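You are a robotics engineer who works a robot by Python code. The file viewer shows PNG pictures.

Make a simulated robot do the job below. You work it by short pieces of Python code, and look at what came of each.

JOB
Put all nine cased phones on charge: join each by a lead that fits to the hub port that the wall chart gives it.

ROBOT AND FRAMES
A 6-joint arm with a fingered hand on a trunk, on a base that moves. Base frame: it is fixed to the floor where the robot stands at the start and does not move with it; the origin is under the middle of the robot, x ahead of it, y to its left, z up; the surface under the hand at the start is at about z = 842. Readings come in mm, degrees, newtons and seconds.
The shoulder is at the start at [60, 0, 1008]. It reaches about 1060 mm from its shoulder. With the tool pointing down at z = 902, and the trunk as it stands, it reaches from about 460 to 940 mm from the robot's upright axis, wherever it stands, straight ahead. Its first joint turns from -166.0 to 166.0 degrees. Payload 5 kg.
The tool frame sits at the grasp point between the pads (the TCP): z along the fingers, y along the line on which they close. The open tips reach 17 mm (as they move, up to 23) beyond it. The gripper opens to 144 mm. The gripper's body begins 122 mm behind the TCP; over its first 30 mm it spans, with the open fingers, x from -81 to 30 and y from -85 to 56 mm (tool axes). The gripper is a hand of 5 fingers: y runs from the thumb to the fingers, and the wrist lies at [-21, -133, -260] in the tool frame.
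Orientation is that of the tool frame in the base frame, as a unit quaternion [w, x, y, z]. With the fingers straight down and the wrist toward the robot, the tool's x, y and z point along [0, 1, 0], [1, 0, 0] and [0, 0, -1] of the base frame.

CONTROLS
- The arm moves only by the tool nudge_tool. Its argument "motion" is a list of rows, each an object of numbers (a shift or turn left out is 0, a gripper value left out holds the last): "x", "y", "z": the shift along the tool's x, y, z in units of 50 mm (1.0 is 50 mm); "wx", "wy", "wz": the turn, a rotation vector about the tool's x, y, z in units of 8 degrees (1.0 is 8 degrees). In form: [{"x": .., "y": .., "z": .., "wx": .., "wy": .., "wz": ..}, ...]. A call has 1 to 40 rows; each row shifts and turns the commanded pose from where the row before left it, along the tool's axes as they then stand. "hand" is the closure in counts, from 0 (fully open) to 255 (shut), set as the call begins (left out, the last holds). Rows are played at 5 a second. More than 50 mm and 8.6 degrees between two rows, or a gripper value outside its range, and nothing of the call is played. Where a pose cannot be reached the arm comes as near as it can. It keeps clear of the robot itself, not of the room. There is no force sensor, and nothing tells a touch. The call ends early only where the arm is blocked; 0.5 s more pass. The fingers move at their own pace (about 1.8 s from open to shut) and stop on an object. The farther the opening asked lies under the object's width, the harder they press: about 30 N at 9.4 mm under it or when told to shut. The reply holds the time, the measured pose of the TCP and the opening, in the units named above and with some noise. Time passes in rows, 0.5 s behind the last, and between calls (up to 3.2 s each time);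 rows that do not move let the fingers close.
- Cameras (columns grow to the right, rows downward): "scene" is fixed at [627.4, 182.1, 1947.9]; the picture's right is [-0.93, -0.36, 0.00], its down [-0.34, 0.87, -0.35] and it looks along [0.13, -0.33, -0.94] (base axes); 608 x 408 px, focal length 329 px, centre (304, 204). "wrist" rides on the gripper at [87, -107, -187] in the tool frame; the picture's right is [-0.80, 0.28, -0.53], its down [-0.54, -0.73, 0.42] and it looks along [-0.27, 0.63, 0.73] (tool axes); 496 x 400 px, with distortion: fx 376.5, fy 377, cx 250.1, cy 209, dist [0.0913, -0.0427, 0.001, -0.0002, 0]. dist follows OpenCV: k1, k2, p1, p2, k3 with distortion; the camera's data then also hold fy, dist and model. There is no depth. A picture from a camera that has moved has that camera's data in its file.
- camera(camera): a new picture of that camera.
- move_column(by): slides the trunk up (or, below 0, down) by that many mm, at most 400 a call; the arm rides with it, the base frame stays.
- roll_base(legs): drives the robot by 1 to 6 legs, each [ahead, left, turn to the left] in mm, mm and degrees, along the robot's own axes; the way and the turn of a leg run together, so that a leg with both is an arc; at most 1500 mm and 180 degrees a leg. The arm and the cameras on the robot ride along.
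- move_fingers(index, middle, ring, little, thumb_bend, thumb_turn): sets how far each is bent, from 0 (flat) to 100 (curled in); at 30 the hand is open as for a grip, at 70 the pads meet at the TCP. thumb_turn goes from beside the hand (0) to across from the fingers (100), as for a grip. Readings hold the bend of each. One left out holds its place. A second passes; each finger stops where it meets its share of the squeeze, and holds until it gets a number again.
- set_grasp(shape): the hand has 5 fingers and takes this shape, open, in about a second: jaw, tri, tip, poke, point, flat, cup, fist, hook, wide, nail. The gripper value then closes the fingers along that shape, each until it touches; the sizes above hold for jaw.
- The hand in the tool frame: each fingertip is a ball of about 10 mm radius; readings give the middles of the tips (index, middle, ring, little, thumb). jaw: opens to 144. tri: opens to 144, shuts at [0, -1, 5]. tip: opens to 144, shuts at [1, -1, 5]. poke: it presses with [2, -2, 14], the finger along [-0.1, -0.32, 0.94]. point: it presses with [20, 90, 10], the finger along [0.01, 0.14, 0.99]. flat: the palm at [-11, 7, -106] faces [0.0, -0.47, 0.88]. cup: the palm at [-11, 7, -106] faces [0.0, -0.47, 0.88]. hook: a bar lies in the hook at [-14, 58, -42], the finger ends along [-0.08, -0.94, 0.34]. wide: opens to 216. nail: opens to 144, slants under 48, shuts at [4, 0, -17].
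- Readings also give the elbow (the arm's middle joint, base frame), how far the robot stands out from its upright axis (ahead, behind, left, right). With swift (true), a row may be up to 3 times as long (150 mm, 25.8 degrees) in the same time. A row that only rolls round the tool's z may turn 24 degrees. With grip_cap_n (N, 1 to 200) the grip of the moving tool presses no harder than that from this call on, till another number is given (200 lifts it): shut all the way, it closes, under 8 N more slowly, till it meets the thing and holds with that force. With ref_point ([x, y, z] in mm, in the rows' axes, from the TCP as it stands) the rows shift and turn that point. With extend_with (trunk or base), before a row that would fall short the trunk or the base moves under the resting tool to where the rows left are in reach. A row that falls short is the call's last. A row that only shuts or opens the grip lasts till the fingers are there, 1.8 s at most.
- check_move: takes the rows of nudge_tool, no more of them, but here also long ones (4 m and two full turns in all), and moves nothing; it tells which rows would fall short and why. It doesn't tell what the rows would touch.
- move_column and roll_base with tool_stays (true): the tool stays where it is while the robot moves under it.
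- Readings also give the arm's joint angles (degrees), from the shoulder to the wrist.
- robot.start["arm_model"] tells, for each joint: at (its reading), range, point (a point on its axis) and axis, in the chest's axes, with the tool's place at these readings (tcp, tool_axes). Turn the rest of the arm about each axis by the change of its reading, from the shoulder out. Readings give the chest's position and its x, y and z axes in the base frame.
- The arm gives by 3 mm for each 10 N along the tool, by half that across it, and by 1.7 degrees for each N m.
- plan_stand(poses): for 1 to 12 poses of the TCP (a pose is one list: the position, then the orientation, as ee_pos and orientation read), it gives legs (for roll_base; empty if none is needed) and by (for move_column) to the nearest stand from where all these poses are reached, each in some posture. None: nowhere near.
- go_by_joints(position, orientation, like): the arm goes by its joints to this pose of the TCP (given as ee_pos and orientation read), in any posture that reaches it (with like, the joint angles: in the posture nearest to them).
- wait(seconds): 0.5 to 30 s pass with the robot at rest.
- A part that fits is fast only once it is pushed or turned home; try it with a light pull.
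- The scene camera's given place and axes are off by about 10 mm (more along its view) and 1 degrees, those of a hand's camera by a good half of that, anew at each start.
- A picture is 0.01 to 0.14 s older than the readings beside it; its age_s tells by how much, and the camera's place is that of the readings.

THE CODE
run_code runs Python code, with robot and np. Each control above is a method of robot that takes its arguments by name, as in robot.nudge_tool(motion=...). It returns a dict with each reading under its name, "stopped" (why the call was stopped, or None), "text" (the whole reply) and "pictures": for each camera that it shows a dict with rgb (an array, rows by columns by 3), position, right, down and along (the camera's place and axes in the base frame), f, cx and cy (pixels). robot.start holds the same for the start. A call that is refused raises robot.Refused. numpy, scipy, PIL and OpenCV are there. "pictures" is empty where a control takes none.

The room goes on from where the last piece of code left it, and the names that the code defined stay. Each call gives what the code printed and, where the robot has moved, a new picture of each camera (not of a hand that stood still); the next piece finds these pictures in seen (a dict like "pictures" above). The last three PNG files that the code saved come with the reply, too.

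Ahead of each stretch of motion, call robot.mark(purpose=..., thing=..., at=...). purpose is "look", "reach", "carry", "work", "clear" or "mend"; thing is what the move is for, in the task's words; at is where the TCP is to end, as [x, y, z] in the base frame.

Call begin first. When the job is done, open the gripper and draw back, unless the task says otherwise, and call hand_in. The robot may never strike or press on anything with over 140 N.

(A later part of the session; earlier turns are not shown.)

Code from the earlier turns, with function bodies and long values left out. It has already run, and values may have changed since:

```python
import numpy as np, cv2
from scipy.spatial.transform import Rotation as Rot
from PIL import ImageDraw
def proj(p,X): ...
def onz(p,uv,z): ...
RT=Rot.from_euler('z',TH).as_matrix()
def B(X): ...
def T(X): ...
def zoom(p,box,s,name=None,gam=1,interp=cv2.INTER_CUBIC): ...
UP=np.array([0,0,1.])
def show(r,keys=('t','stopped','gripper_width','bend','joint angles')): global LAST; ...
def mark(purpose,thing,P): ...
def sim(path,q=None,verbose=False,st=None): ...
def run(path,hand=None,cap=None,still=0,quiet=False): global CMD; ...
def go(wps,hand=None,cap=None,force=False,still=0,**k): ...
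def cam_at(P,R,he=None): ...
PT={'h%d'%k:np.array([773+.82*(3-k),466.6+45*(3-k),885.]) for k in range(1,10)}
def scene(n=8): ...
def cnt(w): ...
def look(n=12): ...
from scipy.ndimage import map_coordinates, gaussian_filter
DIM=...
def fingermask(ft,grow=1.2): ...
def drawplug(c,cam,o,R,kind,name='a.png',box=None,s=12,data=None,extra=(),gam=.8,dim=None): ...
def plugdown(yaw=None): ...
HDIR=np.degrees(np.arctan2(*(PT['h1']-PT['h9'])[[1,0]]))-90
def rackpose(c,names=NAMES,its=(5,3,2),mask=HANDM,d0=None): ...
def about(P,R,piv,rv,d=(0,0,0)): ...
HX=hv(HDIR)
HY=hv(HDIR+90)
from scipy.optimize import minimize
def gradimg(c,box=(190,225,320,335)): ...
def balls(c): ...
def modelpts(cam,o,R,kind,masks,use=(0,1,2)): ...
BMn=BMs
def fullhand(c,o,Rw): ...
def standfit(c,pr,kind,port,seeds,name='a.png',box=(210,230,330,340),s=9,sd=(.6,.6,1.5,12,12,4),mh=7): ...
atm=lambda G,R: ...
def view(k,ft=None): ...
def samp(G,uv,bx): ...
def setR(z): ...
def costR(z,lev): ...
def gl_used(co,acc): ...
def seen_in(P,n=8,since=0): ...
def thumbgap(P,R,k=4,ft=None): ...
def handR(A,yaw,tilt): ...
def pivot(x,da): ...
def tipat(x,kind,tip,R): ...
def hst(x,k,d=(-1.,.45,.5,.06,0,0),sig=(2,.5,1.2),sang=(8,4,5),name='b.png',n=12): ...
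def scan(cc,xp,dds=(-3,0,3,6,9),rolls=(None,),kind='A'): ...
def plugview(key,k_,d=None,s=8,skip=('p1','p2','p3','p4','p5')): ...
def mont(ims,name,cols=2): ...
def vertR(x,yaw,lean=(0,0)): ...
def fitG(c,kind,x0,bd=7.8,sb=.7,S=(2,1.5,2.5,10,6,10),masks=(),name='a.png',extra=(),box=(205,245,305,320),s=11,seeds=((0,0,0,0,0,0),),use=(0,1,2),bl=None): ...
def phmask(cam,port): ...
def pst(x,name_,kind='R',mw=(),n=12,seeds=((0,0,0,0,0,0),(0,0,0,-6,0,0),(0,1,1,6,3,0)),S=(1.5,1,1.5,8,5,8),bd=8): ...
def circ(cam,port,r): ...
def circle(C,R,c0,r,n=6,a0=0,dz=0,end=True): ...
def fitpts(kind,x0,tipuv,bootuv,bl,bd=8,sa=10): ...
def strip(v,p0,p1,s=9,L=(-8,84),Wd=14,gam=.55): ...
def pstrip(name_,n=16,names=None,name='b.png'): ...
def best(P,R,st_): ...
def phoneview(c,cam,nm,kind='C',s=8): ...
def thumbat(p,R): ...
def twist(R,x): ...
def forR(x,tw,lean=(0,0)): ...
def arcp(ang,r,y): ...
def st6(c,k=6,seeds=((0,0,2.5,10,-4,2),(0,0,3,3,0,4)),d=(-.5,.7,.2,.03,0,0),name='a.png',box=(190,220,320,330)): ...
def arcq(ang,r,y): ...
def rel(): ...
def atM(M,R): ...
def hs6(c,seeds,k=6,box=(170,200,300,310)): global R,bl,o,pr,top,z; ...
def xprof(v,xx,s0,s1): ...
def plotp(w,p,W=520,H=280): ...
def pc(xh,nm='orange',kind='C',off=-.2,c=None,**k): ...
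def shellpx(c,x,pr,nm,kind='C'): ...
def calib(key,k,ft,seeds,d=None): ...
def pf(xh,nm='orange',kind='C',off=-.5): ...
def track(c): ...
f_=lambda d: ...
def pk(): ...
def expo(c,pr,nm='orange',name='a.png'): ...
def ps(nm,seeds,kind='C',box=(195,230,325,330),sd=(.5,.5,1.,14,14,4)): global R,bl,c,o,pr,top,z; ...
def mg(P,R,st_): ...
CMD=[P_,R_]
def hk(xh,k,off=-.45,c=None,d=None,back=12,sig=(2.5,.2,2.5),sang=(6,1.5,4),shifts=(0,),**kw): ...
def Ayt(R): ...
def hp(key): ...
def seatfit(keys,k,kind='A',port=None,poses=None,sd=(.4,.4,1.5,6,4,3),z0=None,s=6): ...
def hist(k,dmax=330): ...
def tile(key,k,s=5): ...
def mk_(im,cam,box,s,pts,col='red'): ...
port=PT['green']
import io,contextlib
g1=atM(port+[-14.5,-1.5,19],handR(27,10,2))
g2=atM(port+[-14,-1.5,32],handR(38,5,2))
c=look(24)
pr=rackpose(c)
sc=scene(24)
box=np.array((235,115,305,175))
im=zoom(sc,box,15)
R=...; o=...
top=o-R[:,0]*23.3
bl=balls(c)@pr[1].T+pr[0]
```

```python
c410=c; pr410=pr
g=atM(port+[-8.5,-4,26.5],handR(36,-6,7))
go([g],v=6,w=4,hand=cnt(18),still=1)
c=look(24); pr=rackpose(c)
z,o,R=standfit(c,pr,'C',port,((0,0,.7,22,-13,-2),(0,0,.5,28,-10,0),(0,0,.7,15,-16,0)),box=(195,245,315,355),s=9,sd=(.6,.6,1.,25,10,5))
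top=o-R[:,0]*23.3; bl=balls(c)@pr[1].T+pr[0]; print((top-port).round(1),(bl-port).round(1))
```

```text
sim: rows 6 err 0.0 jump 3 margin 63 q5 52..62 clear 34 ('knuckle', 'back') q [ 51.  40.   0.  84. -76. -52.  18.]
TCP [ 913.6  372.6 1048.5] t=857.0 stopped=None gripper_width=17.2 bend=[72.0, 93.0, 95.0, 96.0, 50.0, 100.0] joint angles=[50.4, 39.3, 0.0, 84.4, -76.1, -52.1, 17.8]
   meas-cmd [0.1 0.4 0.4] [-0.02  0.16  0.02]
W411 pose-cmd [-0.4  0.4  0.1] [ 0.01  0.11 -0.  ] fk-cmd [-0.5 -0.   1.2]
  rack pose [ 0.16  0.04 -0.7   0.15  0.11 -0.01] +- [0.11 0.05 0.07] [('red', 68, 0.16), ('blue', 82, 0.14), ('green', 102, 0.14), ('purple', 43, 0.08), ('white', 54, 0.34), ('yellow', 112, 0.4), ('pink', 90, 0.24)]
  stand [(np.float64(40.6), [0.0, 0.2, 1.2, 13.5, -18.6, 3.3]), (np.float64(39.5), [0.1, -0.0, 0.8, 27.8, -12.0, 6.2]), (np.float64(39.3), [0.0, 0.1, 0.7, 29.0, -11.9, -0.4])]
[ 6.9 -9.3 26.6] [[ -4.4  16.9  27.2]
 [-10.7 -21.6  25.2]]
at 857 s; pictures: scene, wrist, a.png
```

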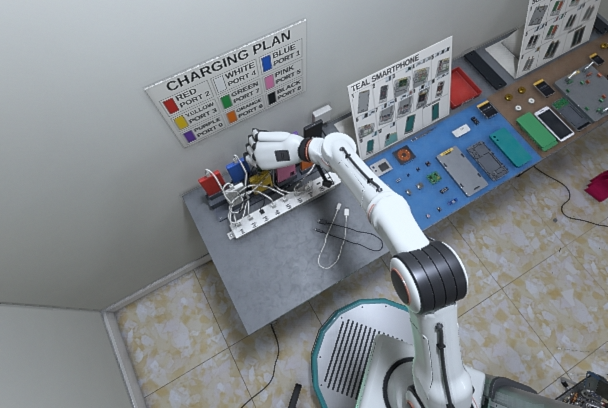

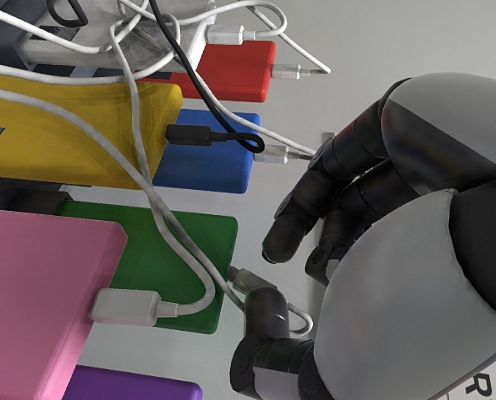

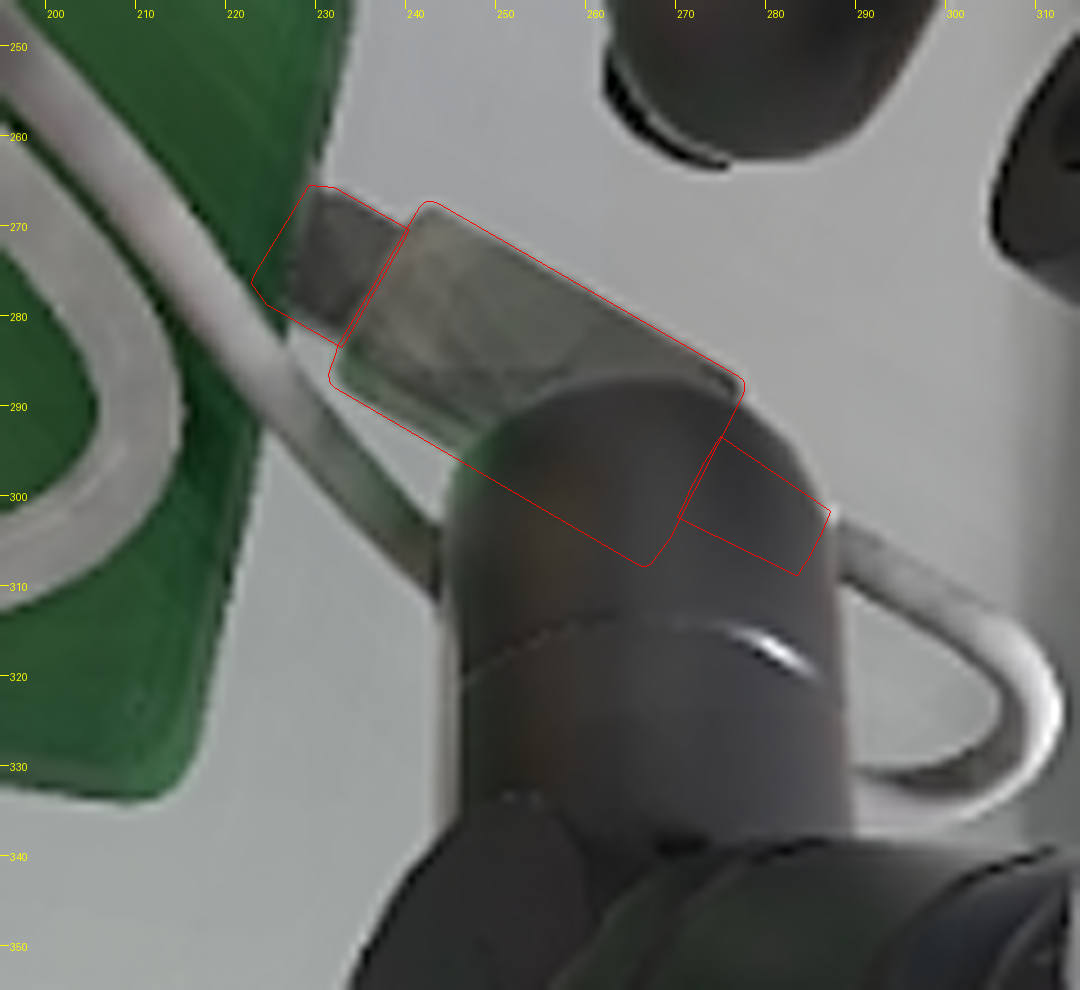

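```python
c411=c; pr411=pr
def standfit2(vs,kind,port,seeds,sd=(.6,.6,1.,25,15,5),mh=7):
    sd=np.array(sd,float); D=[]
    for v,p_ in vs:
        cam=cam_at(*p_); GI,bx=gradimg(v,(170,200,340,350)); mk=fingermask(v['ft'],1)+[proj(cam,B(np.array([port+HX*a*mh+HY*b*30+UP*z for a in(-1,1) for b in(-1,1) for z in(-12,.3)])))]; D.append((cam,GI,bx,mk))
    def pose_(z):
        R=Rot.from_rotvec(np.radians([-z[4],z[3],0])).as_matrix()@plugdown(HDIR+z[5]); return port+[z[0],z[1],-z[2]]-R[:,0]*DIM[kind]['Ls'],R
    def cost(u,Ms,lev):
        o,R=pose_(u*sd); t=0
        for (cam,GI,bx,mk),M in zip(D,Ms):
            uv=proj(cam,B(M[0]@R.T+o)); G=GI[lev]; i=np.clip((uv-bx[:2])*4-.5,0,np.array(G.shape[1::-1])-1.01); g=np.stack([map_coordinates(G[...,k],[i[:,1],i[:,0]],order=1) for k in range(6)],1)
            gn=np.linalg.norm(g[:,:3]*M[1][:,:1]+g[:,3:]*M[1][:,1:],axis=1)/1.73; t-=(M[2]*gn/(gn+(8,18)[lev])).sum()*.6
        return t+.5*((u-np.array([0,0,1,0,0,0])/sd)**2).sum()
    res=[]
    for z0 in seeds:
        u=np.array(z0,float)/sd
        for lev in (0,0,1,1):
            o,R=pose_(u*sd); Ms=[modelpts(d[0],B(o),RT@R,kind,d[3],(0,1,2)) for d in D]; r_=minimize(cost,u,args=(Ms,lev),method='Nelder-Mead',options=dict(xatol=.01,fatol=.01,maxfev=500,initial_simplex=np.r_[[u],u+np.diag(np.array([.4,.4,.5,4,2,2])/sd)])); u=r_.x
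        res.append((round(float(-r_.fun),1),(u*sd).round(1).tolist()))
    res.sort(reverse=True); print(res); return np.array(res[0][1]),*pose_(np.array(res[0][1]))
z,o,R=standfit2([(c410,pr410),(c411,pr411)],'C',port,((0,0,1,13,-19,0),(0,0,.7,20,-15,0),(0,0,.6,28,-11,0),(0,0,1,6,-22,0)))
mont([drawplug(v,cam_at(*p_),B(o),RT@R,'C',None,box=(205,250,315,350),s=5,gam=.7) for v,p_ in((c410,pr410),(c411,pr411))],'a.png')
def rayb(cm,uv):
    d=T(onz(cm,np.array(uv,float),900))-T(cm['position']) if False else None
    xy=cv2.undistortPoints(np.array([[uv]],float),np.array([[cm['f'],0,cm['cx']],[0,cm.get('fy',cm['f']),cm['cy']],[0,0,1.]]),np.array(cm.get('dist',np.zeros(5)),float))[0,0]
    d=cm['along']+xy[0]*cm['right']+xy[1]*cm['down']; p0=T(cm['position']); return p0,(T(cm['position']+d)-p0)/np.linalg.norm(d)
A_=cam_at(*pr410); B_=cam_at(*pr411); print(T(A_['position'])-port,T(B_['position'])-port)
cur=np.array([(180+x/8,225+y/8) for x,y in((160,320),(250,475),(320,590),(400,715),(460,790),(510,845))]); cur=np.array([np.interp(np.linspace(0,5,200),range(6),cur[:,i]) for i in(0,1)]).T
for uv in ((205,264),(215,275),(225,287),(235,298.5),(243,307)):
    p0,d=rayb(B_,uv); ts=np.arange(170,260,.5); q=proj(A_,B(p0+ts[:,None]*d)); e_=np.linalg.norm(q[:,None]-cur[None],axis=2).min(1); print(uv,(p0+ts[e_.argmin()]*d-port).round(1),e_.min().round(1))
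```

```text
[(72.9, [-0.2, -0.1, 0.8, 26.1, -12.6, -3.5]), (72.9, [-0.2, -0.1, 0.8, 26.0, -12.6, -3.5]), (71.7, [0.2, 0.1, 1.2, 12.9, -18.4, 2.8]), (71.7, [0.1, 0.1, 1.2, 12.9, -18.4, 2.8])]
[-181.4  -117.8    59.98] [-196.17  -87.56   39.71]
(205, 264) [-17.3  -5.1  -9.5] 2.7
(215, 275) [-25.3 -13.9  -1. ] 0.1
(225, 287) [-14.  -14.9   2.9] 0.1
(235, 298.5) [ -4.4 -16.7   7.5] 0.1
(243, 307) [  6.4 -16.9  11. ] 0.1
at 857 s; pictures: a.png
```

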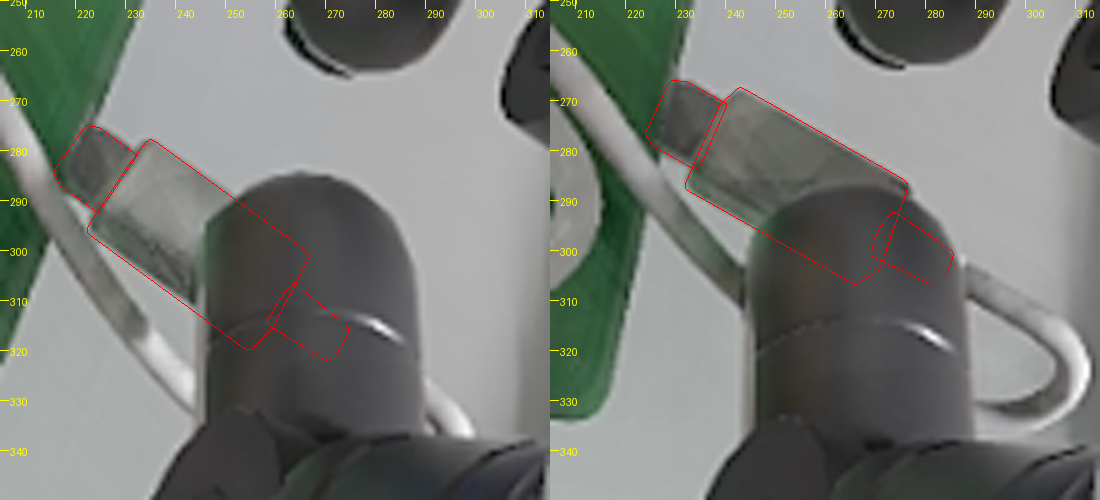

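```python
g1=atM(port+[-2,-6.5,25],handR(45,-5,8)); g2=atM(port+[4.5,-7,21],handR(50,-5,9))
go([g1,g2],v=5,w=3.5,still=1)
c=look(24); pr=rackpose(c)
z,o,R=standfit2([(c,pr)],'C',port,((0,0,.8,26,-12.6,-3),(0,0,1.2,13,-18,2),(0,0,.7,33,-10,-3)))
drawplug(c,cam_at(*pr),B(o),RT@R,'C','a.png',box=(205,235,325,345),s=9,gam=.7)
top=o-R[:,0]*23.3; bl=balls(c)@pr[1].T+pr[0]; print((top-port).round(1),(bl-port).round(1),[(R.T@(b-top)).round(1).tolist() for b in bl])
```

```text
sim: rows 7 err 0.0 jump 7 margin 64 q5 53..62 clear 33 ('knuckle', 'back') q [ 51.  48.   0.  66. -95. -62.  51.]
TCP [ 924.6  372.8 1039.1] t=858.7 stopped=None gripper_width=17.3 bend=[72.0, 93.0, 95.0, 96.0, 50.0, 100.0] joint angles=[51.2, 47.5, 0.0, 65.8, -95.1, -62.2, 51.8]
   meas-cmd [ 0.2  2.2 -0. ] [-0.11  0.31  0.13]
W412 pose-cmd [-0.5  1.2 -0.1] [-0.09  0.24  0.12] fk-cmd [-0.6  0.5  3. ]
  rack pose [0.34 0.47 0.77 0.11 0.04 0.02] +- [0.09 0.05 0.09] [('red', 73, 0.09), ('blue', 87, 0.14), ('green', 102, 0.13), ('purple', 51, 0.1), ('white', 78, 0.34), ('yellow', 96, 0.16), ('pink', 85, 0.14)]
[(52.5, [0.0, 0.0, 0.6, 29.2, -18.0, -0.4]), (52.3, [0.0, 0.0, 0.6, 29.1, -18.1, -0.5]), (51.8, [0.1, 0.1, 0.6, 28.7, -18.3, -0.3])]
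[14.5 -8.9 24.3] [[  7.9  15.2  23.3]
 [  2.1 -23.6  19.5]] [[11.2, 22.1, -3.9], [5.6, -16.6, -9.2]]
at 859 s; pictures: scene, wrist, a.png
```

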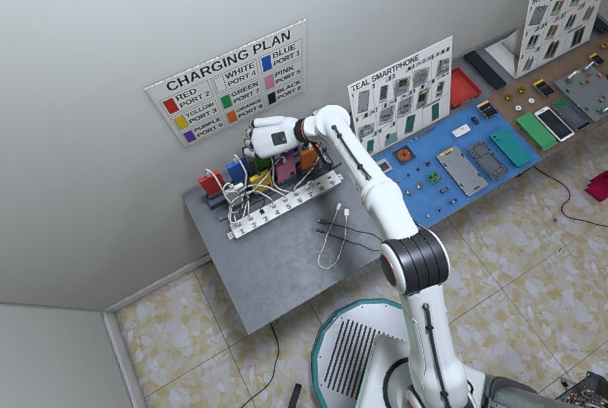

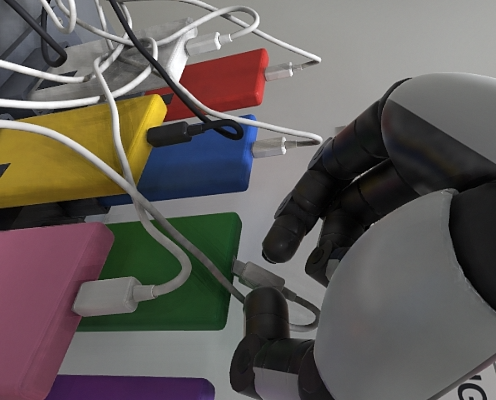

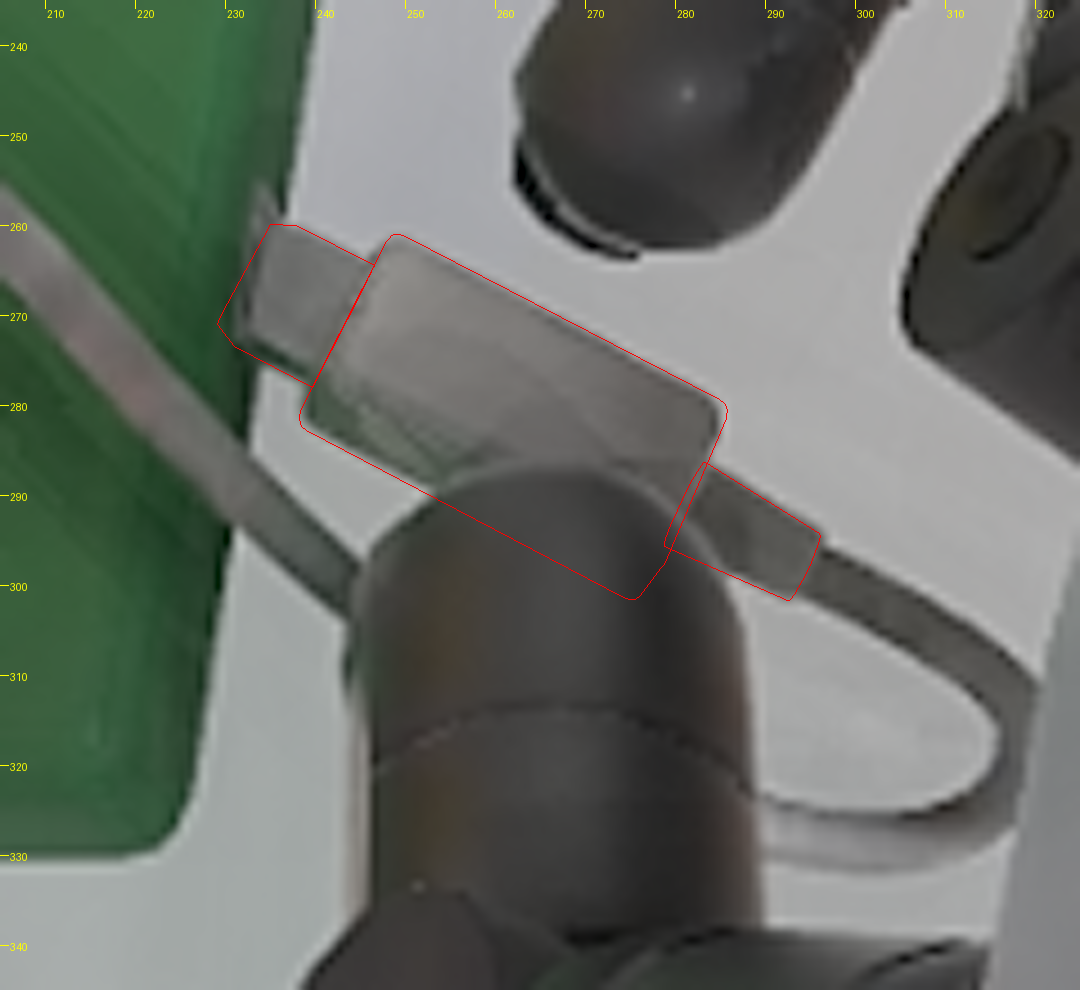

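```python
def squareto(pr,bl,o,R,at,f=(1,1),Lb=23.3):
    "commanded pose that puts the balls' middle at `at` (plug frame, from the top), the ball line along the plug's width"
    top=o-R[:,0]*Lb; L=R.T@(bl[0]-bl[1]); m=bl.mean(0)
    ax=-np.arctan2(L[2],L[1])*f[0]; az=np.arctan2(L[0],L[1])*f[1]
    Q=Rot.from_rotvec(R@np.array([ax,0,az])).as_matrix(); tgt=top+R@np.array(at,float)
    return CMD[0]+(tgt+Q@(pr[0]-m))-pr[0],Q@CMD[1]
g=squareto(pr,bl,o,R,(6.5,0,-3.8),f=(.85,.4)); print((g[0]+g[1]@BMn-port).round(1),Ayt(g[1]))
ft=np.array(LAST['fingertips']); print('thumb joint',(g[0]+g[1]@(ft[4]+[-1.8,-31,-10.2])-port).round(1),'thumb',(g[0]+g[1]@ft[4]-port).round(1))
go([g],v=3,w=3,still=1)
c=look(24); pr=rackpose(c)
z,o,R=standfit2([(c,pr)],'C',port,((0,0,.6,29,-18,0),(0,0,.7,35,-16,-3),(0,0,.7,22,-20,0)))
drawplug(c,cam_at(*pr),B(o),RT@R,'C','a.png',box=(205,235,325,345),s=9,gam=.7)
top=o-R[:,0]*23.3; bl=balls(c)@pr[1].T+pr[0]; print((top-port).round(1),(bl-port).round(1),[(R.T@(b-top)).round(1).tolist() for b in bl])
```

```text
[  7.6 -10.1  20.3] [48.6 -0.9 15.1]
thumb joint [  1.1 -60.5  17.3] thumb [  7.6 -28.4  16.8]
  sim: rows 5 err 0.0 jump 3 margin 59 q5 63..71 clear 33 ('knuckle', 'back') q [ 54.  52.   0.  61. -87. -71.  51.]
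TCP [ 925.5  370.3 1038.3] t=860.1 stopped=None gripper_width=17.3 bend=[72.0, 93.0, 95.0, 96.0, 50.0, 100.0] joint angles=[53.6, 51.7, 0.0, 61.9, -86.6, -71.2, 50.8]
   meas-cmd [-2.2  0.9 -0.9] [ 0.2   0.09 -0.04]
W413 pose-cmd [-1.7  0.5 -0.2] [ 0.16  0.05 -0.09] fk-cmd [-1.5 -0.1  2. ]
  rack pose [0.72 0.5  0.81 0.03 0.09 0.  ] +- [0.09 0.06 0.08] [('red', 67, 0.13), ('blue', 86, 0.2), ('green', 105, 0.14), ('purple', 59, 0.06), ('white', 50, 0.59), ('yellow', 66, 0.26), ('pink', 92, 0.23)]
[(52.5, [-0.1, 0.2, 0.8, 31.8, -25.1, -5.4]), (51.3, [0.1, 0.1, 0.5, 38.4, -20.8, -1.1]), (51.3, [0.1, 0.0, 0.5, 38.4, -20.7, -1.1])]
[ 15.3 -12.   22.2] [[  8.7  11.4  24.8]
 [  5.7 -27.   16.7]] [[10.7, 20.9, -6.6], [3.0, -17.7, -5.2]]
at 860 s; pictures: scene, wrist, a.png
```

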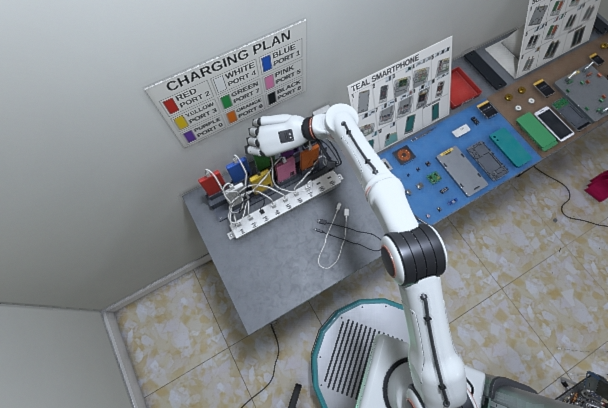

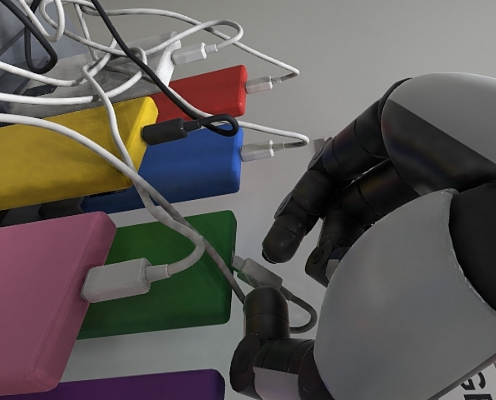

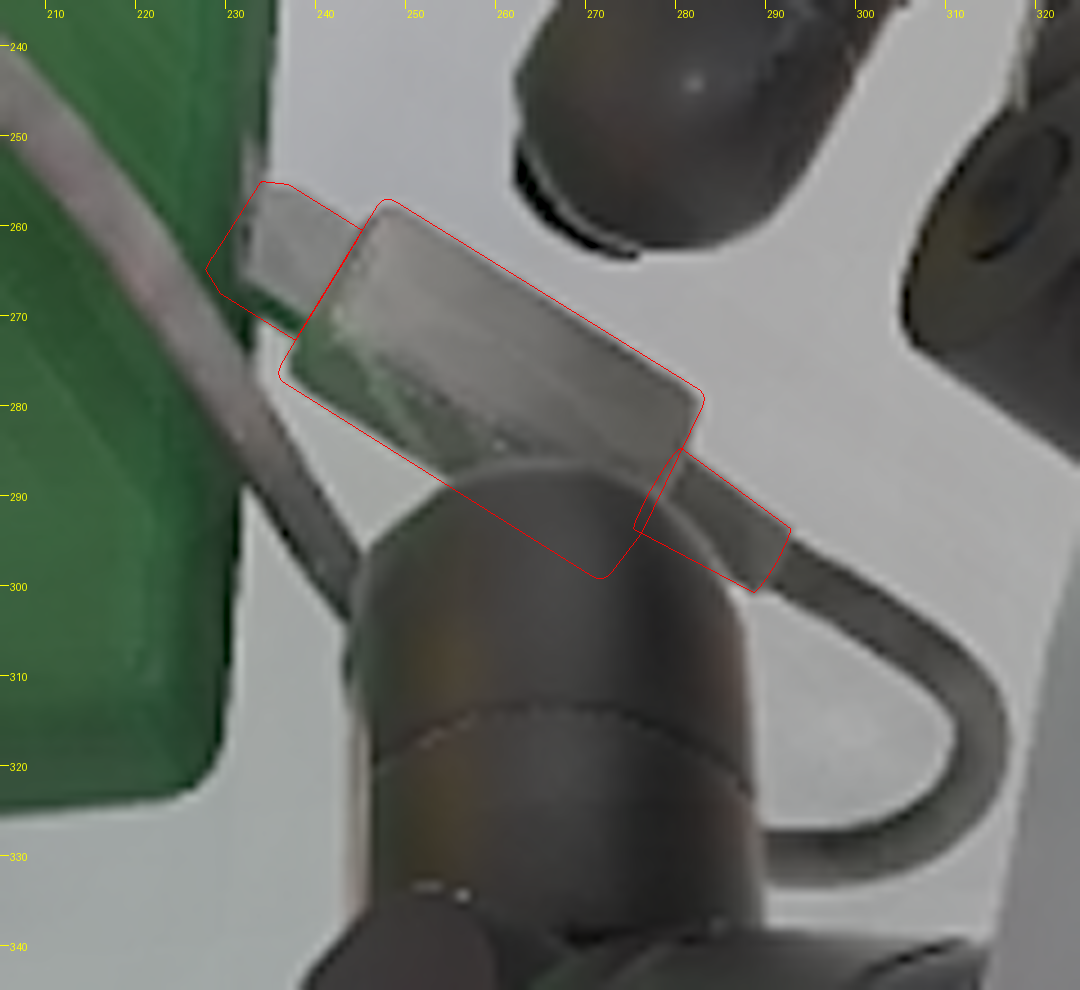

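```python
g=(CMD[0]+[2.2,.8,-.6],CMD[1])
run([g])
run([g],hand=255,cap=13,still=2)
c=look(24); pr=rackpose(c)
z,o,R=standfit2([(c,pr)],'C',port,((0,0,.6,29,-14,0),(0,0,.7,38,-14,-3),(0,0,.7,22,-14,0)))
drawplug(c,cam_at(*pr),B(o),RT@R,'C','a.png',box=(205,235,325,345),s=9,gam=.7)
top=o-R[:,0]*23.3; bl=balls(c)@pr[1].T+pr[0]; print((top-port).round(1),(bl-port).round(1),[(R.T@(b-top)).round(1).tolist() for b in bl])
```

```text
TCP [ 930.   371.3 1037.8] t=860.7 stopped=None gripper_width=17.3 bend=[72.0, 93.0, 95.0, 96.0, 50.0, 100.0] joint angles=[53.4, 52.4, 0.0, 60.9, -86.7, -71.2, 51.2]
   meas-cmd [ 0.2  1.1 -0.8] [ 0.17  0.2  -0.04]
TCP [ 928.7  371.3 1039. ] t=862.6 stopped=None gripper_width=4.5 bend=[74.0, 100.0, 100.0, 100.0, 53.0, 100.0] joint angles=[53.4, 52.3, 0.0, 61.0, -86.7, -71.2, 51.3]
   meas-cmd [-1.2  1.   0.4] [ 0.09  0.06 -0.09]
W414 pose-cmd [-1.1  1.2  0.3] [ 0.13  0.1  -0.15] fk-cmd [-1.   1.2  1.6]
  rack pose [1.01 0.42 0.11 0.08 0.07 0.02] +- [0.09 0.06 0.08] [('red', 69, 0.11), ('blue', 88, 0.21), ('green', 107, 0.12), ('purple', 59, 0.07), ('white', 49, 0.41), ('yellow', 64, 0.28), ('pink', 89, 0.19)]
[(23.0, [0.4, -0.2, -0.2, 55.9, -13.6, -4.6]), (22.8, [0.3, -0.1, -0.1, 55.3, -14.5, -6.3]), (14.8, [0.1, 0.0, 0.4, 64.1, -3.9, -0.6])]
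[25.2 -6.2 16.4] [[ 10.5   5.7  21.4]
 [ 10.4 -20.1  17.3]] [[11.7, 9.9, -12.1], [8.9, -15.9, -9.0]]
at 863 s; pictures: scene, wrist, a.png
```

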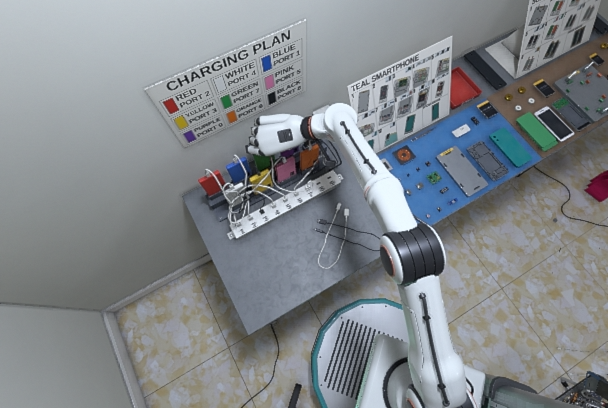

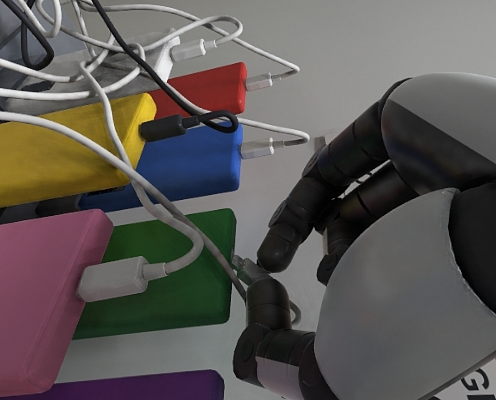

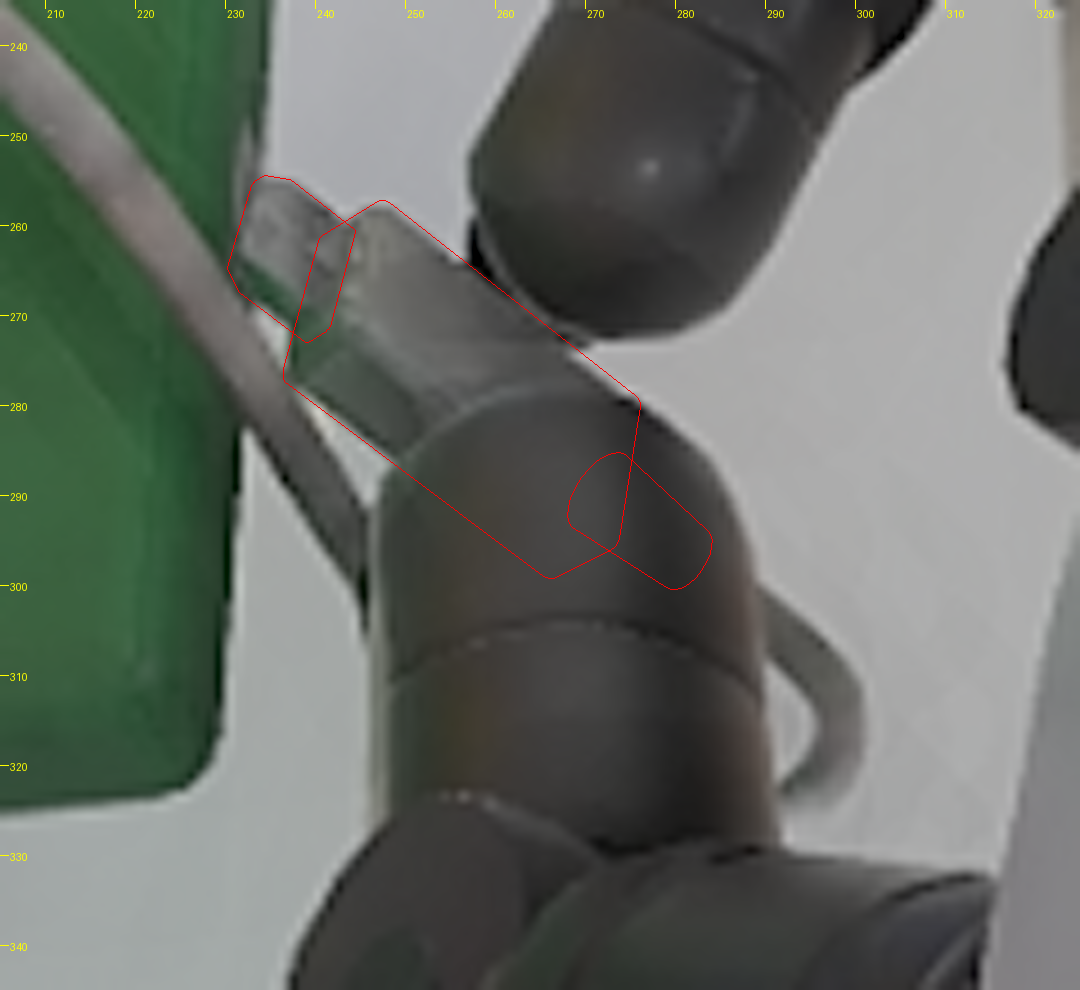

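```python
NC=np.array([3.6,-2,-6.5])
def rightpath(pr,o,R,fs,rel,dr,tw=-2,kind='C'):
    "swing the standing plug about its tip toward upright (fraction f), the hand turning back by rel degrees about the nails; dr = inward push"
    tip=o+R[:,0]*DIM[kind]['Ls']; rvv=Rot.from_matrix(plugdown(HDIR+tw)@R.T).as_rotvec(); out=[]; off=CMD[0]-pr[0]
    for f,a,d in zip(fs,rel,dr):
        Q=Rot.from_rotvec(rvv*f).as_matrix(); N=tip+Q@(pr[0]+pr[1]@NC-tip)+Q@R[:,0]*d
        Rh=Q@Rot.from_rotvec(R[:,1]*np.radians(a)).as_matrix()@CMD[1]; out.append((N-Rh@NC+off,Rh))
    return out
print(fullhand(dict(c,pr=pr),o,R).round(1),(pr[0]+pr[1]@NC-port).round(1))
fs=np.linspace(0,1,11)[1:]
pth=rightpath(pr,o,R,fs,31*fs,np.r_[.6,.9,1.1,1.2,1.3,1.4,1.5,1.6,1.8,2.0])
for p,r in pth: print((p+r@NC-port).round(1),(p+r@BMn-port).round(1),Ayt(r))
sim(pth)
```

```text
[17.9 -0.1 -6.4 -6.9  1.3 11. ] [16.6 -6.3 12.6]
[15.  -7.4 13.4] [ 7.8 -8.8 20.7] [45.9  0.4 14.4]
[13.4 -7.  14.6] [ 5.9 -8.4 21.7] [43.3  1.6 13.6]
[11.8 -6.6 15.8] [ 4.  -7.9 22.5] [40.7  2.8 12.7]
[10.1 -6.2 16.8] [ 2.  -7.5 23.2] [38.1  3.8 11.7]
[ 8.4 -5.7 17.7] [-0.  -7.  23.7] [35.6  4.8 10.6]
[ 6.6 -5.3 18.4] [-2.1 -6.6 24. ] [33.1  5.7  9.5]
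[ 4.7 -4.9 18.8] [-4.2 -6.1 24.1] [30.6  6.5  8.3]
[ 2.8 -4.4 19.1] [-6.3 -5.6 24. ] [28.2  7.2  7. ]
[ 0.9 -4.  19.1] [-8.4 -5.2 23.6] [25.8  7.7  5.6]
[-1.  -3.6 18.9] [-10.5  -4.7  23. ] [23.4  8.2  4.3]
  sim: rows 10 err 0.0 jump 5 margin 61 q5 69..71 clear 33 ('knuckle', 'back') q [ 54.  45.   0.  82. -68. -69.   4.]
at 863 s; pictures: none, as the robot has not moved
```

```python
tip=port+[.3,-.1,-.1]; u=tip-(pr[0]+pr[1]@NC); u/=np.linalg.norm(u)
Rq=Rot.align_vectors([u],[R[:,0]])[0].as_matrix()@R; oq=tip-u*6.9
print(fullhand(dict(c,pr=pr),oq,Rq).round(1))
pth=rightpath(pr,oq,Rq,fs,30*fs,np.r_[.7,1.1,1.3,1.4,1.5,1.6,1.7,1.8,1.9,2.1])
for p,r in pth[::3]: print((p+r@NC-port).round(1),Ayt(r))
mark('mend','phone plug that tipped in the green phone\'s socket',pth[-1][0])
run(pth[:5],still=1)
c=look(24); pr=rackpose(c)
z,o,R=standfit2([(c,pr)],'C',port,((0,0,.6,28,-10,0),(0,0,.7,36,-8,-3),(0,0,.7,20,-10,0)))
drawplug(c,cam_at(*pr),B(o),RT@R,'C','a.png',box=(205,235,325,345),s=9,gam=.7)
top=o-R[:,0]*23.3; bl=balls(c)@pr[1].T+pr[0]; print((pr[0]+pr[1]@NC-port).round(1),[(R.T@(b-top)).round(1).tolist() for b in bl],fullhand(dict(c,pr=pr),o,R).round(1))
```

```text
[18.2 -0.6 -6.9 -1.6  5.5 11.3]
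[15.1 -7.1 13.2] [46.3  0.8 14.2]
[10.6 -5.3 16.5] [39.6  5.1 10.5]
[ 5.7 -3.5 18.5] [33.4  8.4  5.9]
[ 0.4 -1.7 18.9] [27.6 10.6  0.6]
TCP [ 921.4  374.2 1045.3] t=864.0 stopped=None gripper_width=4.2 bend=[74.0, 100.0, 100.0, 100.0, 53.0, 100.0] joint angles=[53.6, 48.3, 0.0, 69.1, -82.2, -70.4, 31.7]
   meas-cmd [-0.8  0.3  0.4] [-0.15  0.28  0.17]
W415 pose-cmd [-1.1  0.3  0.5] [-0.09  0.2   0.12] fk-cmd [-1.  -0.6  3.1]
  rack pose [ 0.32 -0.25  0.28  0.15  0.   -0.05] +- [0.1  0.07 0.07] [('red', 64, 0.3), ('blue', 83, 0.22), ('green', 104, 0.13), ('purple', 60, 0.09), ('white', 50, 0.43), ('yellow', 70, 0.35), ('pink', 90, 0.29)]
[(31.7, [0.3, -0.3, 0.1, 32.0, -6.5, -2.8]), (31.0, [0.3, -0.3, 0.2, 31.7, -6.9, -3.2]), (30.3, [0.2, -0.2, 0.4, 29.6, -8.7, -2.9])]
[ 8.3 -4.6 18.2] [[10.8, 9.1, -13.8], [7.2, -17.1, -11.2]] [16.3 -0.  -1.8  6.5  1.2 11.4]
at 864 s; pictures: scene, wrist, a.png
```

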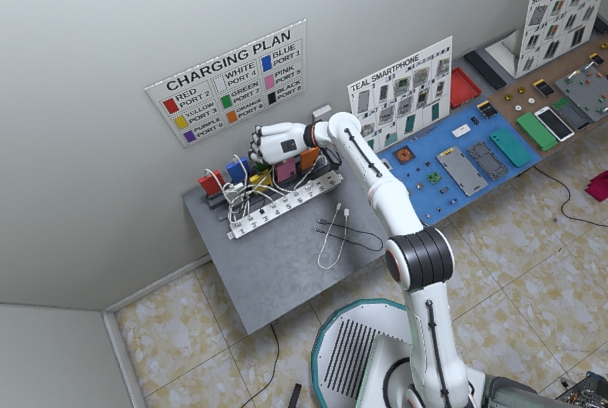

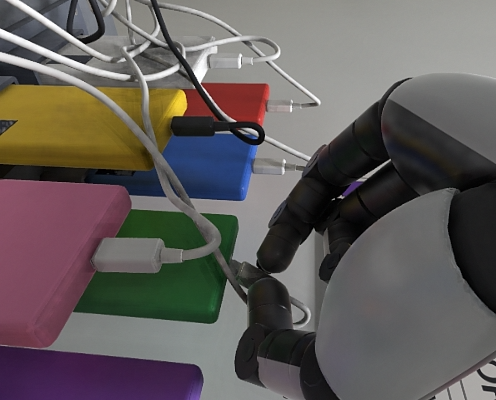

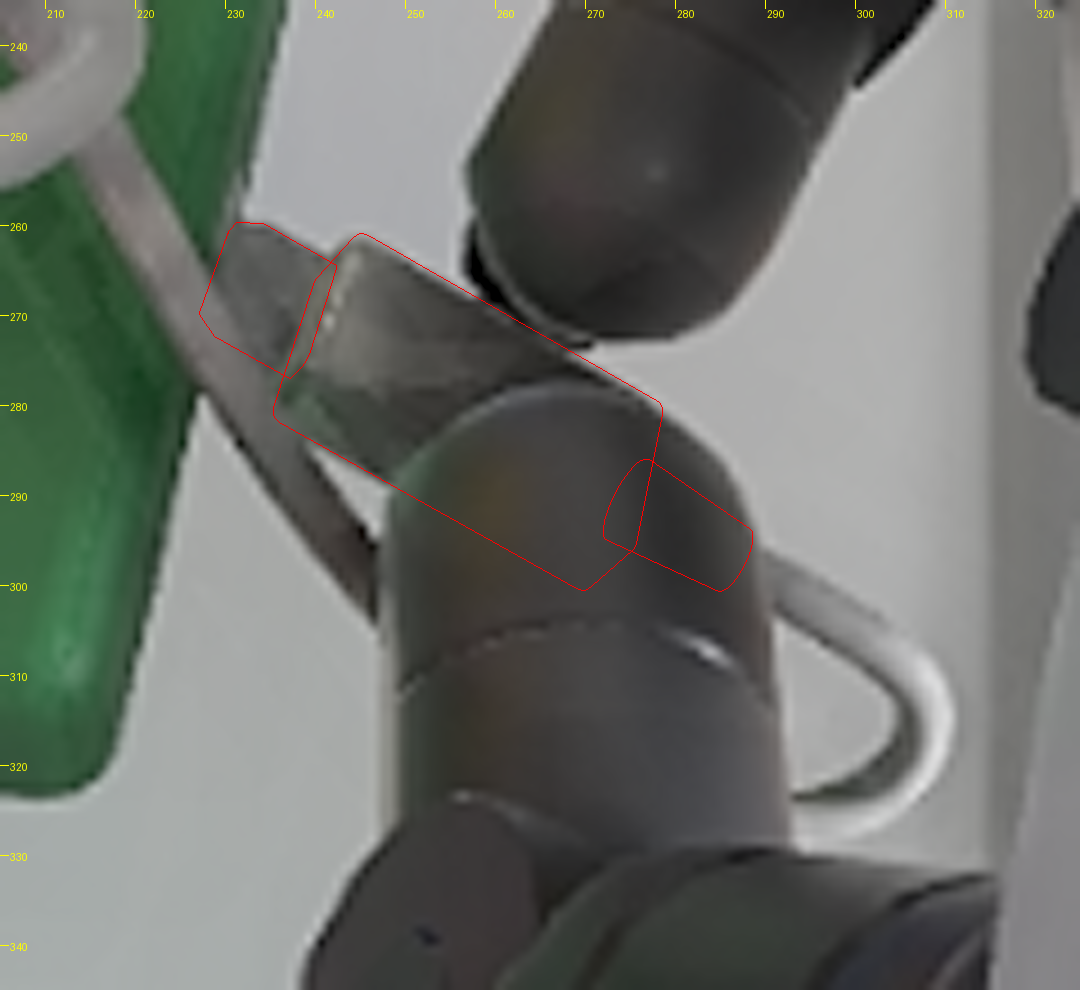

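```python
run([(p+np.array([0,.8,-.3])*(i+1)/5,r) for i,(p,r) in enumerate(pth[5:])],still=1)
c=look(24); pr=rackpose(c)
z,o,R=standfit2([(c,pr)],'C',port,((0,0,1,0,0,0),(0,0,.7,6,2,-3),(0,0,2,-3,-2,0)),sd=(.6,.6,1.2,8,8,5))
drawplug(c,cam_at(*pr),B(o),RT@R,'C','b.png',box=(205,235,325,345),s=9,gam=.7)
top=o-R[:,0]*23.3; bl=balls(c)@pr[1].T+pr[0]; print((pr[0]+pr[1]@NC-port).round(1),[(R.T@(b-top)).round(1).tolist() for b in bl],fullhand(dict(c,pr=pr),o,R).round(1))
_=expo(c,pr,'green')
```

```text
TCP [ 912.4  378.7 1046.9] t=865.5 stopped=None gripper_width=4.0 bend=[74.0, 100.0, 100.0, 100.0, 53.0, 100.0] joint angles=[53.3, 44.7, 0.0, 77.5, -77.7, -68.1, 11.3]
   meas-cmd [-1.1  0.6 -0.3] [0.23 0.23 0.08]
W416 pose-cmd [-1.2  0.5 -0.2] [0.23 0.16 0.03] fk-cmd [-1.4 -0.5  1.7]
  rack pose [ 0.38 -0.03  0.54  0.14 -0.02 -0.  ] +- [0.1  0.07 0.06] [('red', 57, 0.37), ('blue', 78, 0.33), ('green', 92, 0.13), ('purple', 63, 0.13), ('white', 48, 0.59), ('yellow', 67, 0.33), ('pink', 116, 0.29)]
[(30.2, [0.0, 0.1, 1.2, 3.9, -3.0, -0.6]), (29.8, [-0.1, 0.0, 1.2, 3.3, -3.5, -0.7]), (29.4, [-0.0, 0.1, 1.1, 2.4, -4.4, -1.0])]
[-0.4 -0.4 19. ] [[8.6, 11.8, -12.4], [3.4, -13.5, -8.8]] [15.  -2.2  0.5 24.4  2.6 11.2]
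at 865 s; pictures: scene, wrist, b.png, a.png
```

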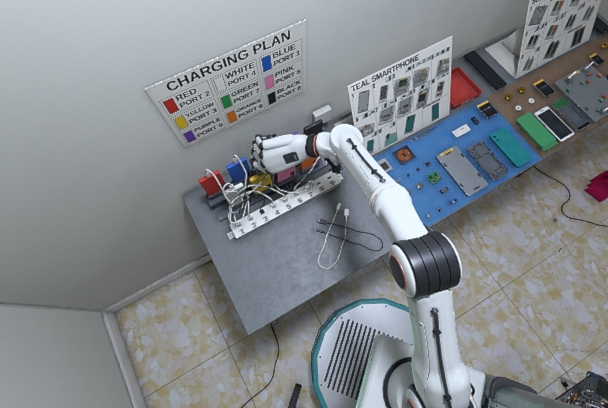

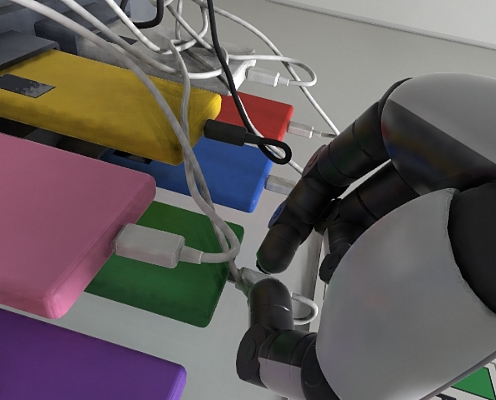

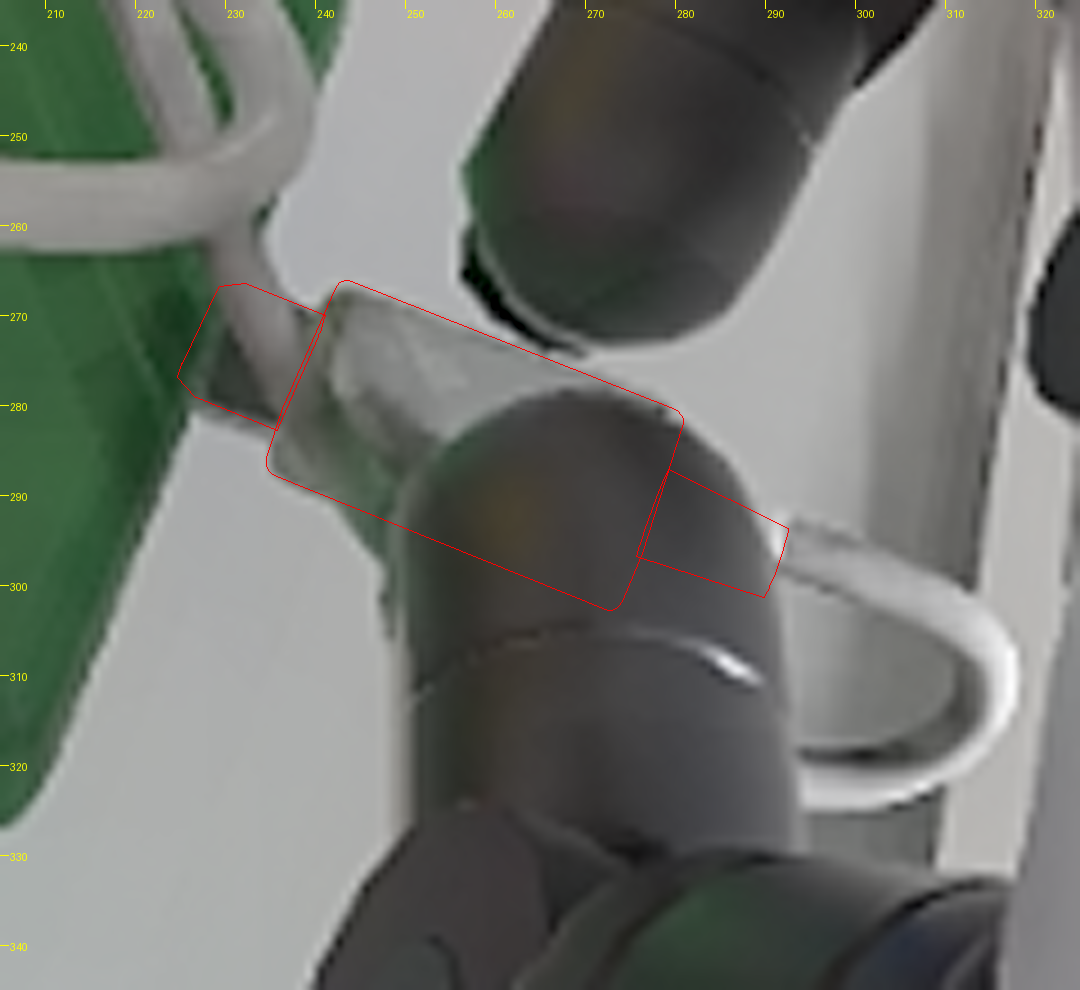

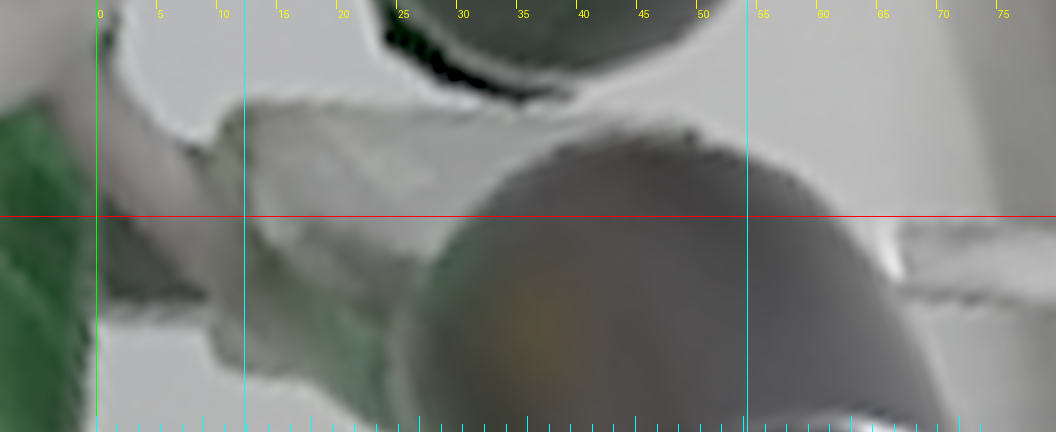

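```python
ims=[]
for key in ('W410','W412','W413','W414'):
    v=view(key)
    with contextlib.redirect_stdout(io.StringIO()): p_=rackpose(v)
    cm=cam_at(*p_); m=proj(cm,B(port)).astype(int); bx=np.array((m[0]-12,m[1]-16,m[0]+12,m[1]+16)); im=zoom(v,bx,14,gam=.6); 
    im2=im.copy(); q=(proj(cm,B(np.array([port+HX*a*1.85+HY*b*4.8 for a,b in((1,1),(1,-1),(-1,-1),(-1,1),(1,1))])))-bx[:2])*14; ImageDraw.Draw(im2).line([tuple(p) for p in q],fill='red'); ims+=[im,im2]
mont(ims,'a.png',4)
```

```text
at 865 s; pictures: a.png
```

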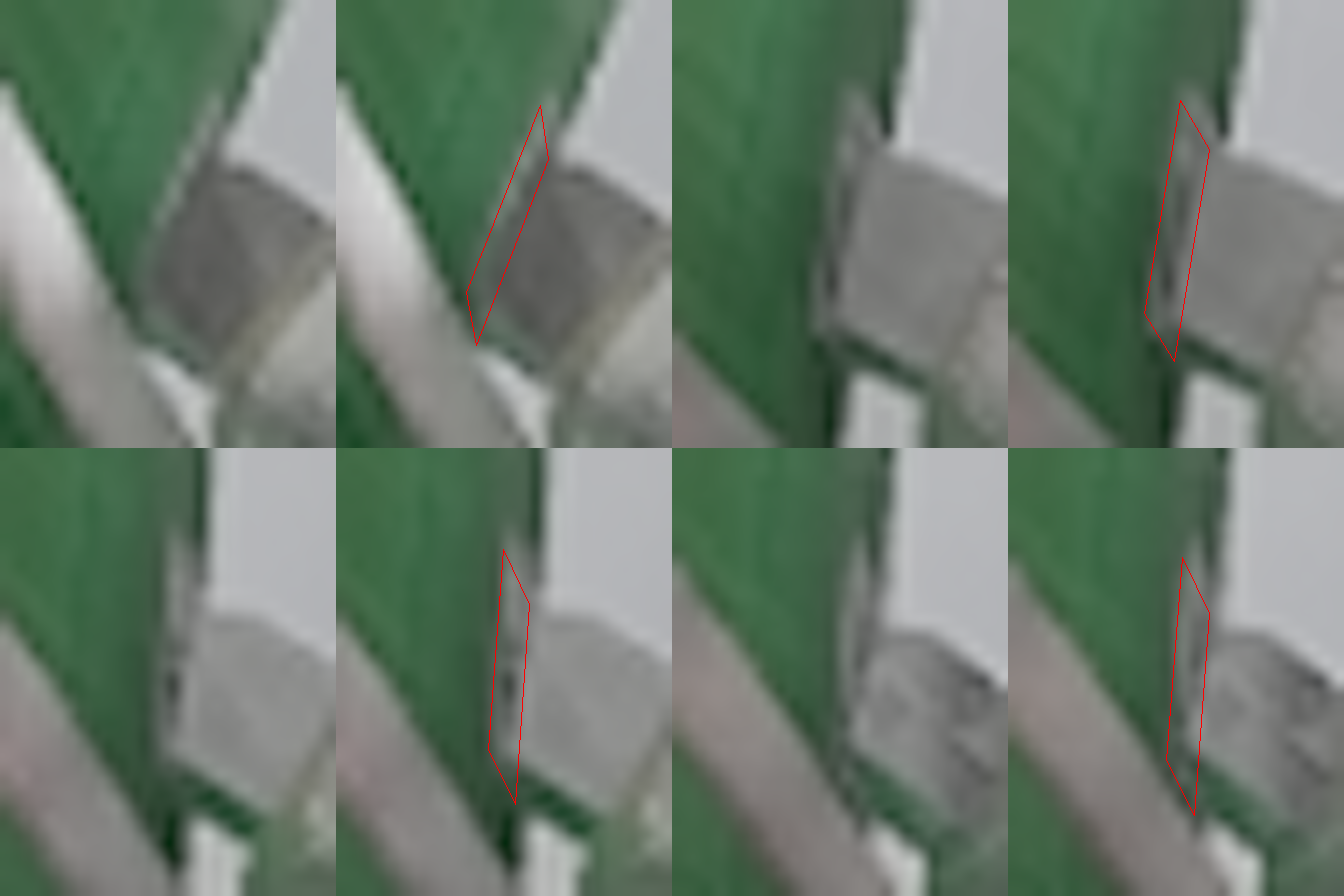

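```python
mark('work','phone plug into the green phone',CMD[0]-UP*7)
piv=port+(CMD[0]-pr[0]); Pb,Rb=CMD[0].copy(),CMD[1].copy()
run([about(Pb,Rb,piv,(b,0,a),(dx,dy,-dz)) for a,b,dx,dy,dz in ((-1,-1.5,0,.1,.7),(-3,-3,0,.3,1.4),(-5,-3,-.1,.3,2),(-3,-3,-.2,.3,2.5))],still=1)
c=look(24); pr=rackpose(c)
z,o,R=standfit2([(c,pr)],'C',port,((0,0,1.5,0,0,-3),(0,0,2.5,0,0,-3)),sd=(.6,.6,1.2,8,8,5))
drawplug(c,cam_at(*pr),B(o),RT@R,'C','b.png',box=(205,235,325,345),s=9,gam=.7)
top=o-R[:,0]*23.3; bl=balls(c)@pr[1].T+pr[0]; print((pr[0]+pr[1]@NC-port).round(1),(pr[0]-CMD[0]).round(1),[(R.T@(b-top)).round(1).tolist() for b in bl],fullhand(dict(c,pr=pr),o,R).round(1))
_=expo(c,pr,'green')
```

```text
TCP [ 912.6  380.6 1046.4] t=866.5 stopped=None gripper_width=3.7 bend=[74.0, 100.0, 100.0, 100.0, 53.0, 100.0] joint angles=[51.7, 42.2, 0.0, 80.7, -79.3, -61.5, 8.1]
   meas-cmd [-0.8  1.6  1.9] [0.25 0.03 0.09]
W417 pose-cmd [-0.4  0.4  1.9] [0.21 0.05 0.06] fk-cmd [-1.   1.4  3.3]
  rack pose [-0.08  0.62 -0.09  0.08  0.06  0.  ] +- [0.1  0.06 0.06] [('red', 60, 0.17), ('blue', 81, 0.18), ('green', 96, 0.07), ('purple', 50, 0.09), ('white', 52, 1.1), ('yellow', 69, 0.17), ('pink', 112, 0.16)]
[(29.4, [0.3, -0.2, 1.5, -2.0, -1.2, 2.6]), (29.4, [0.2, -0.2, 1.5, -1.9, -1.2, 2.6])]
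[-0.2  1.5 17.9] [-0.5  1.   1.8] [[8.5, 14.1, -9.3], [2.8, -10.9, -7.4]] [14.7 -3.4 -0.5 30.3  3.   5.2]
at 867 s; pictures: scene, wrist, b.png, a.png
```

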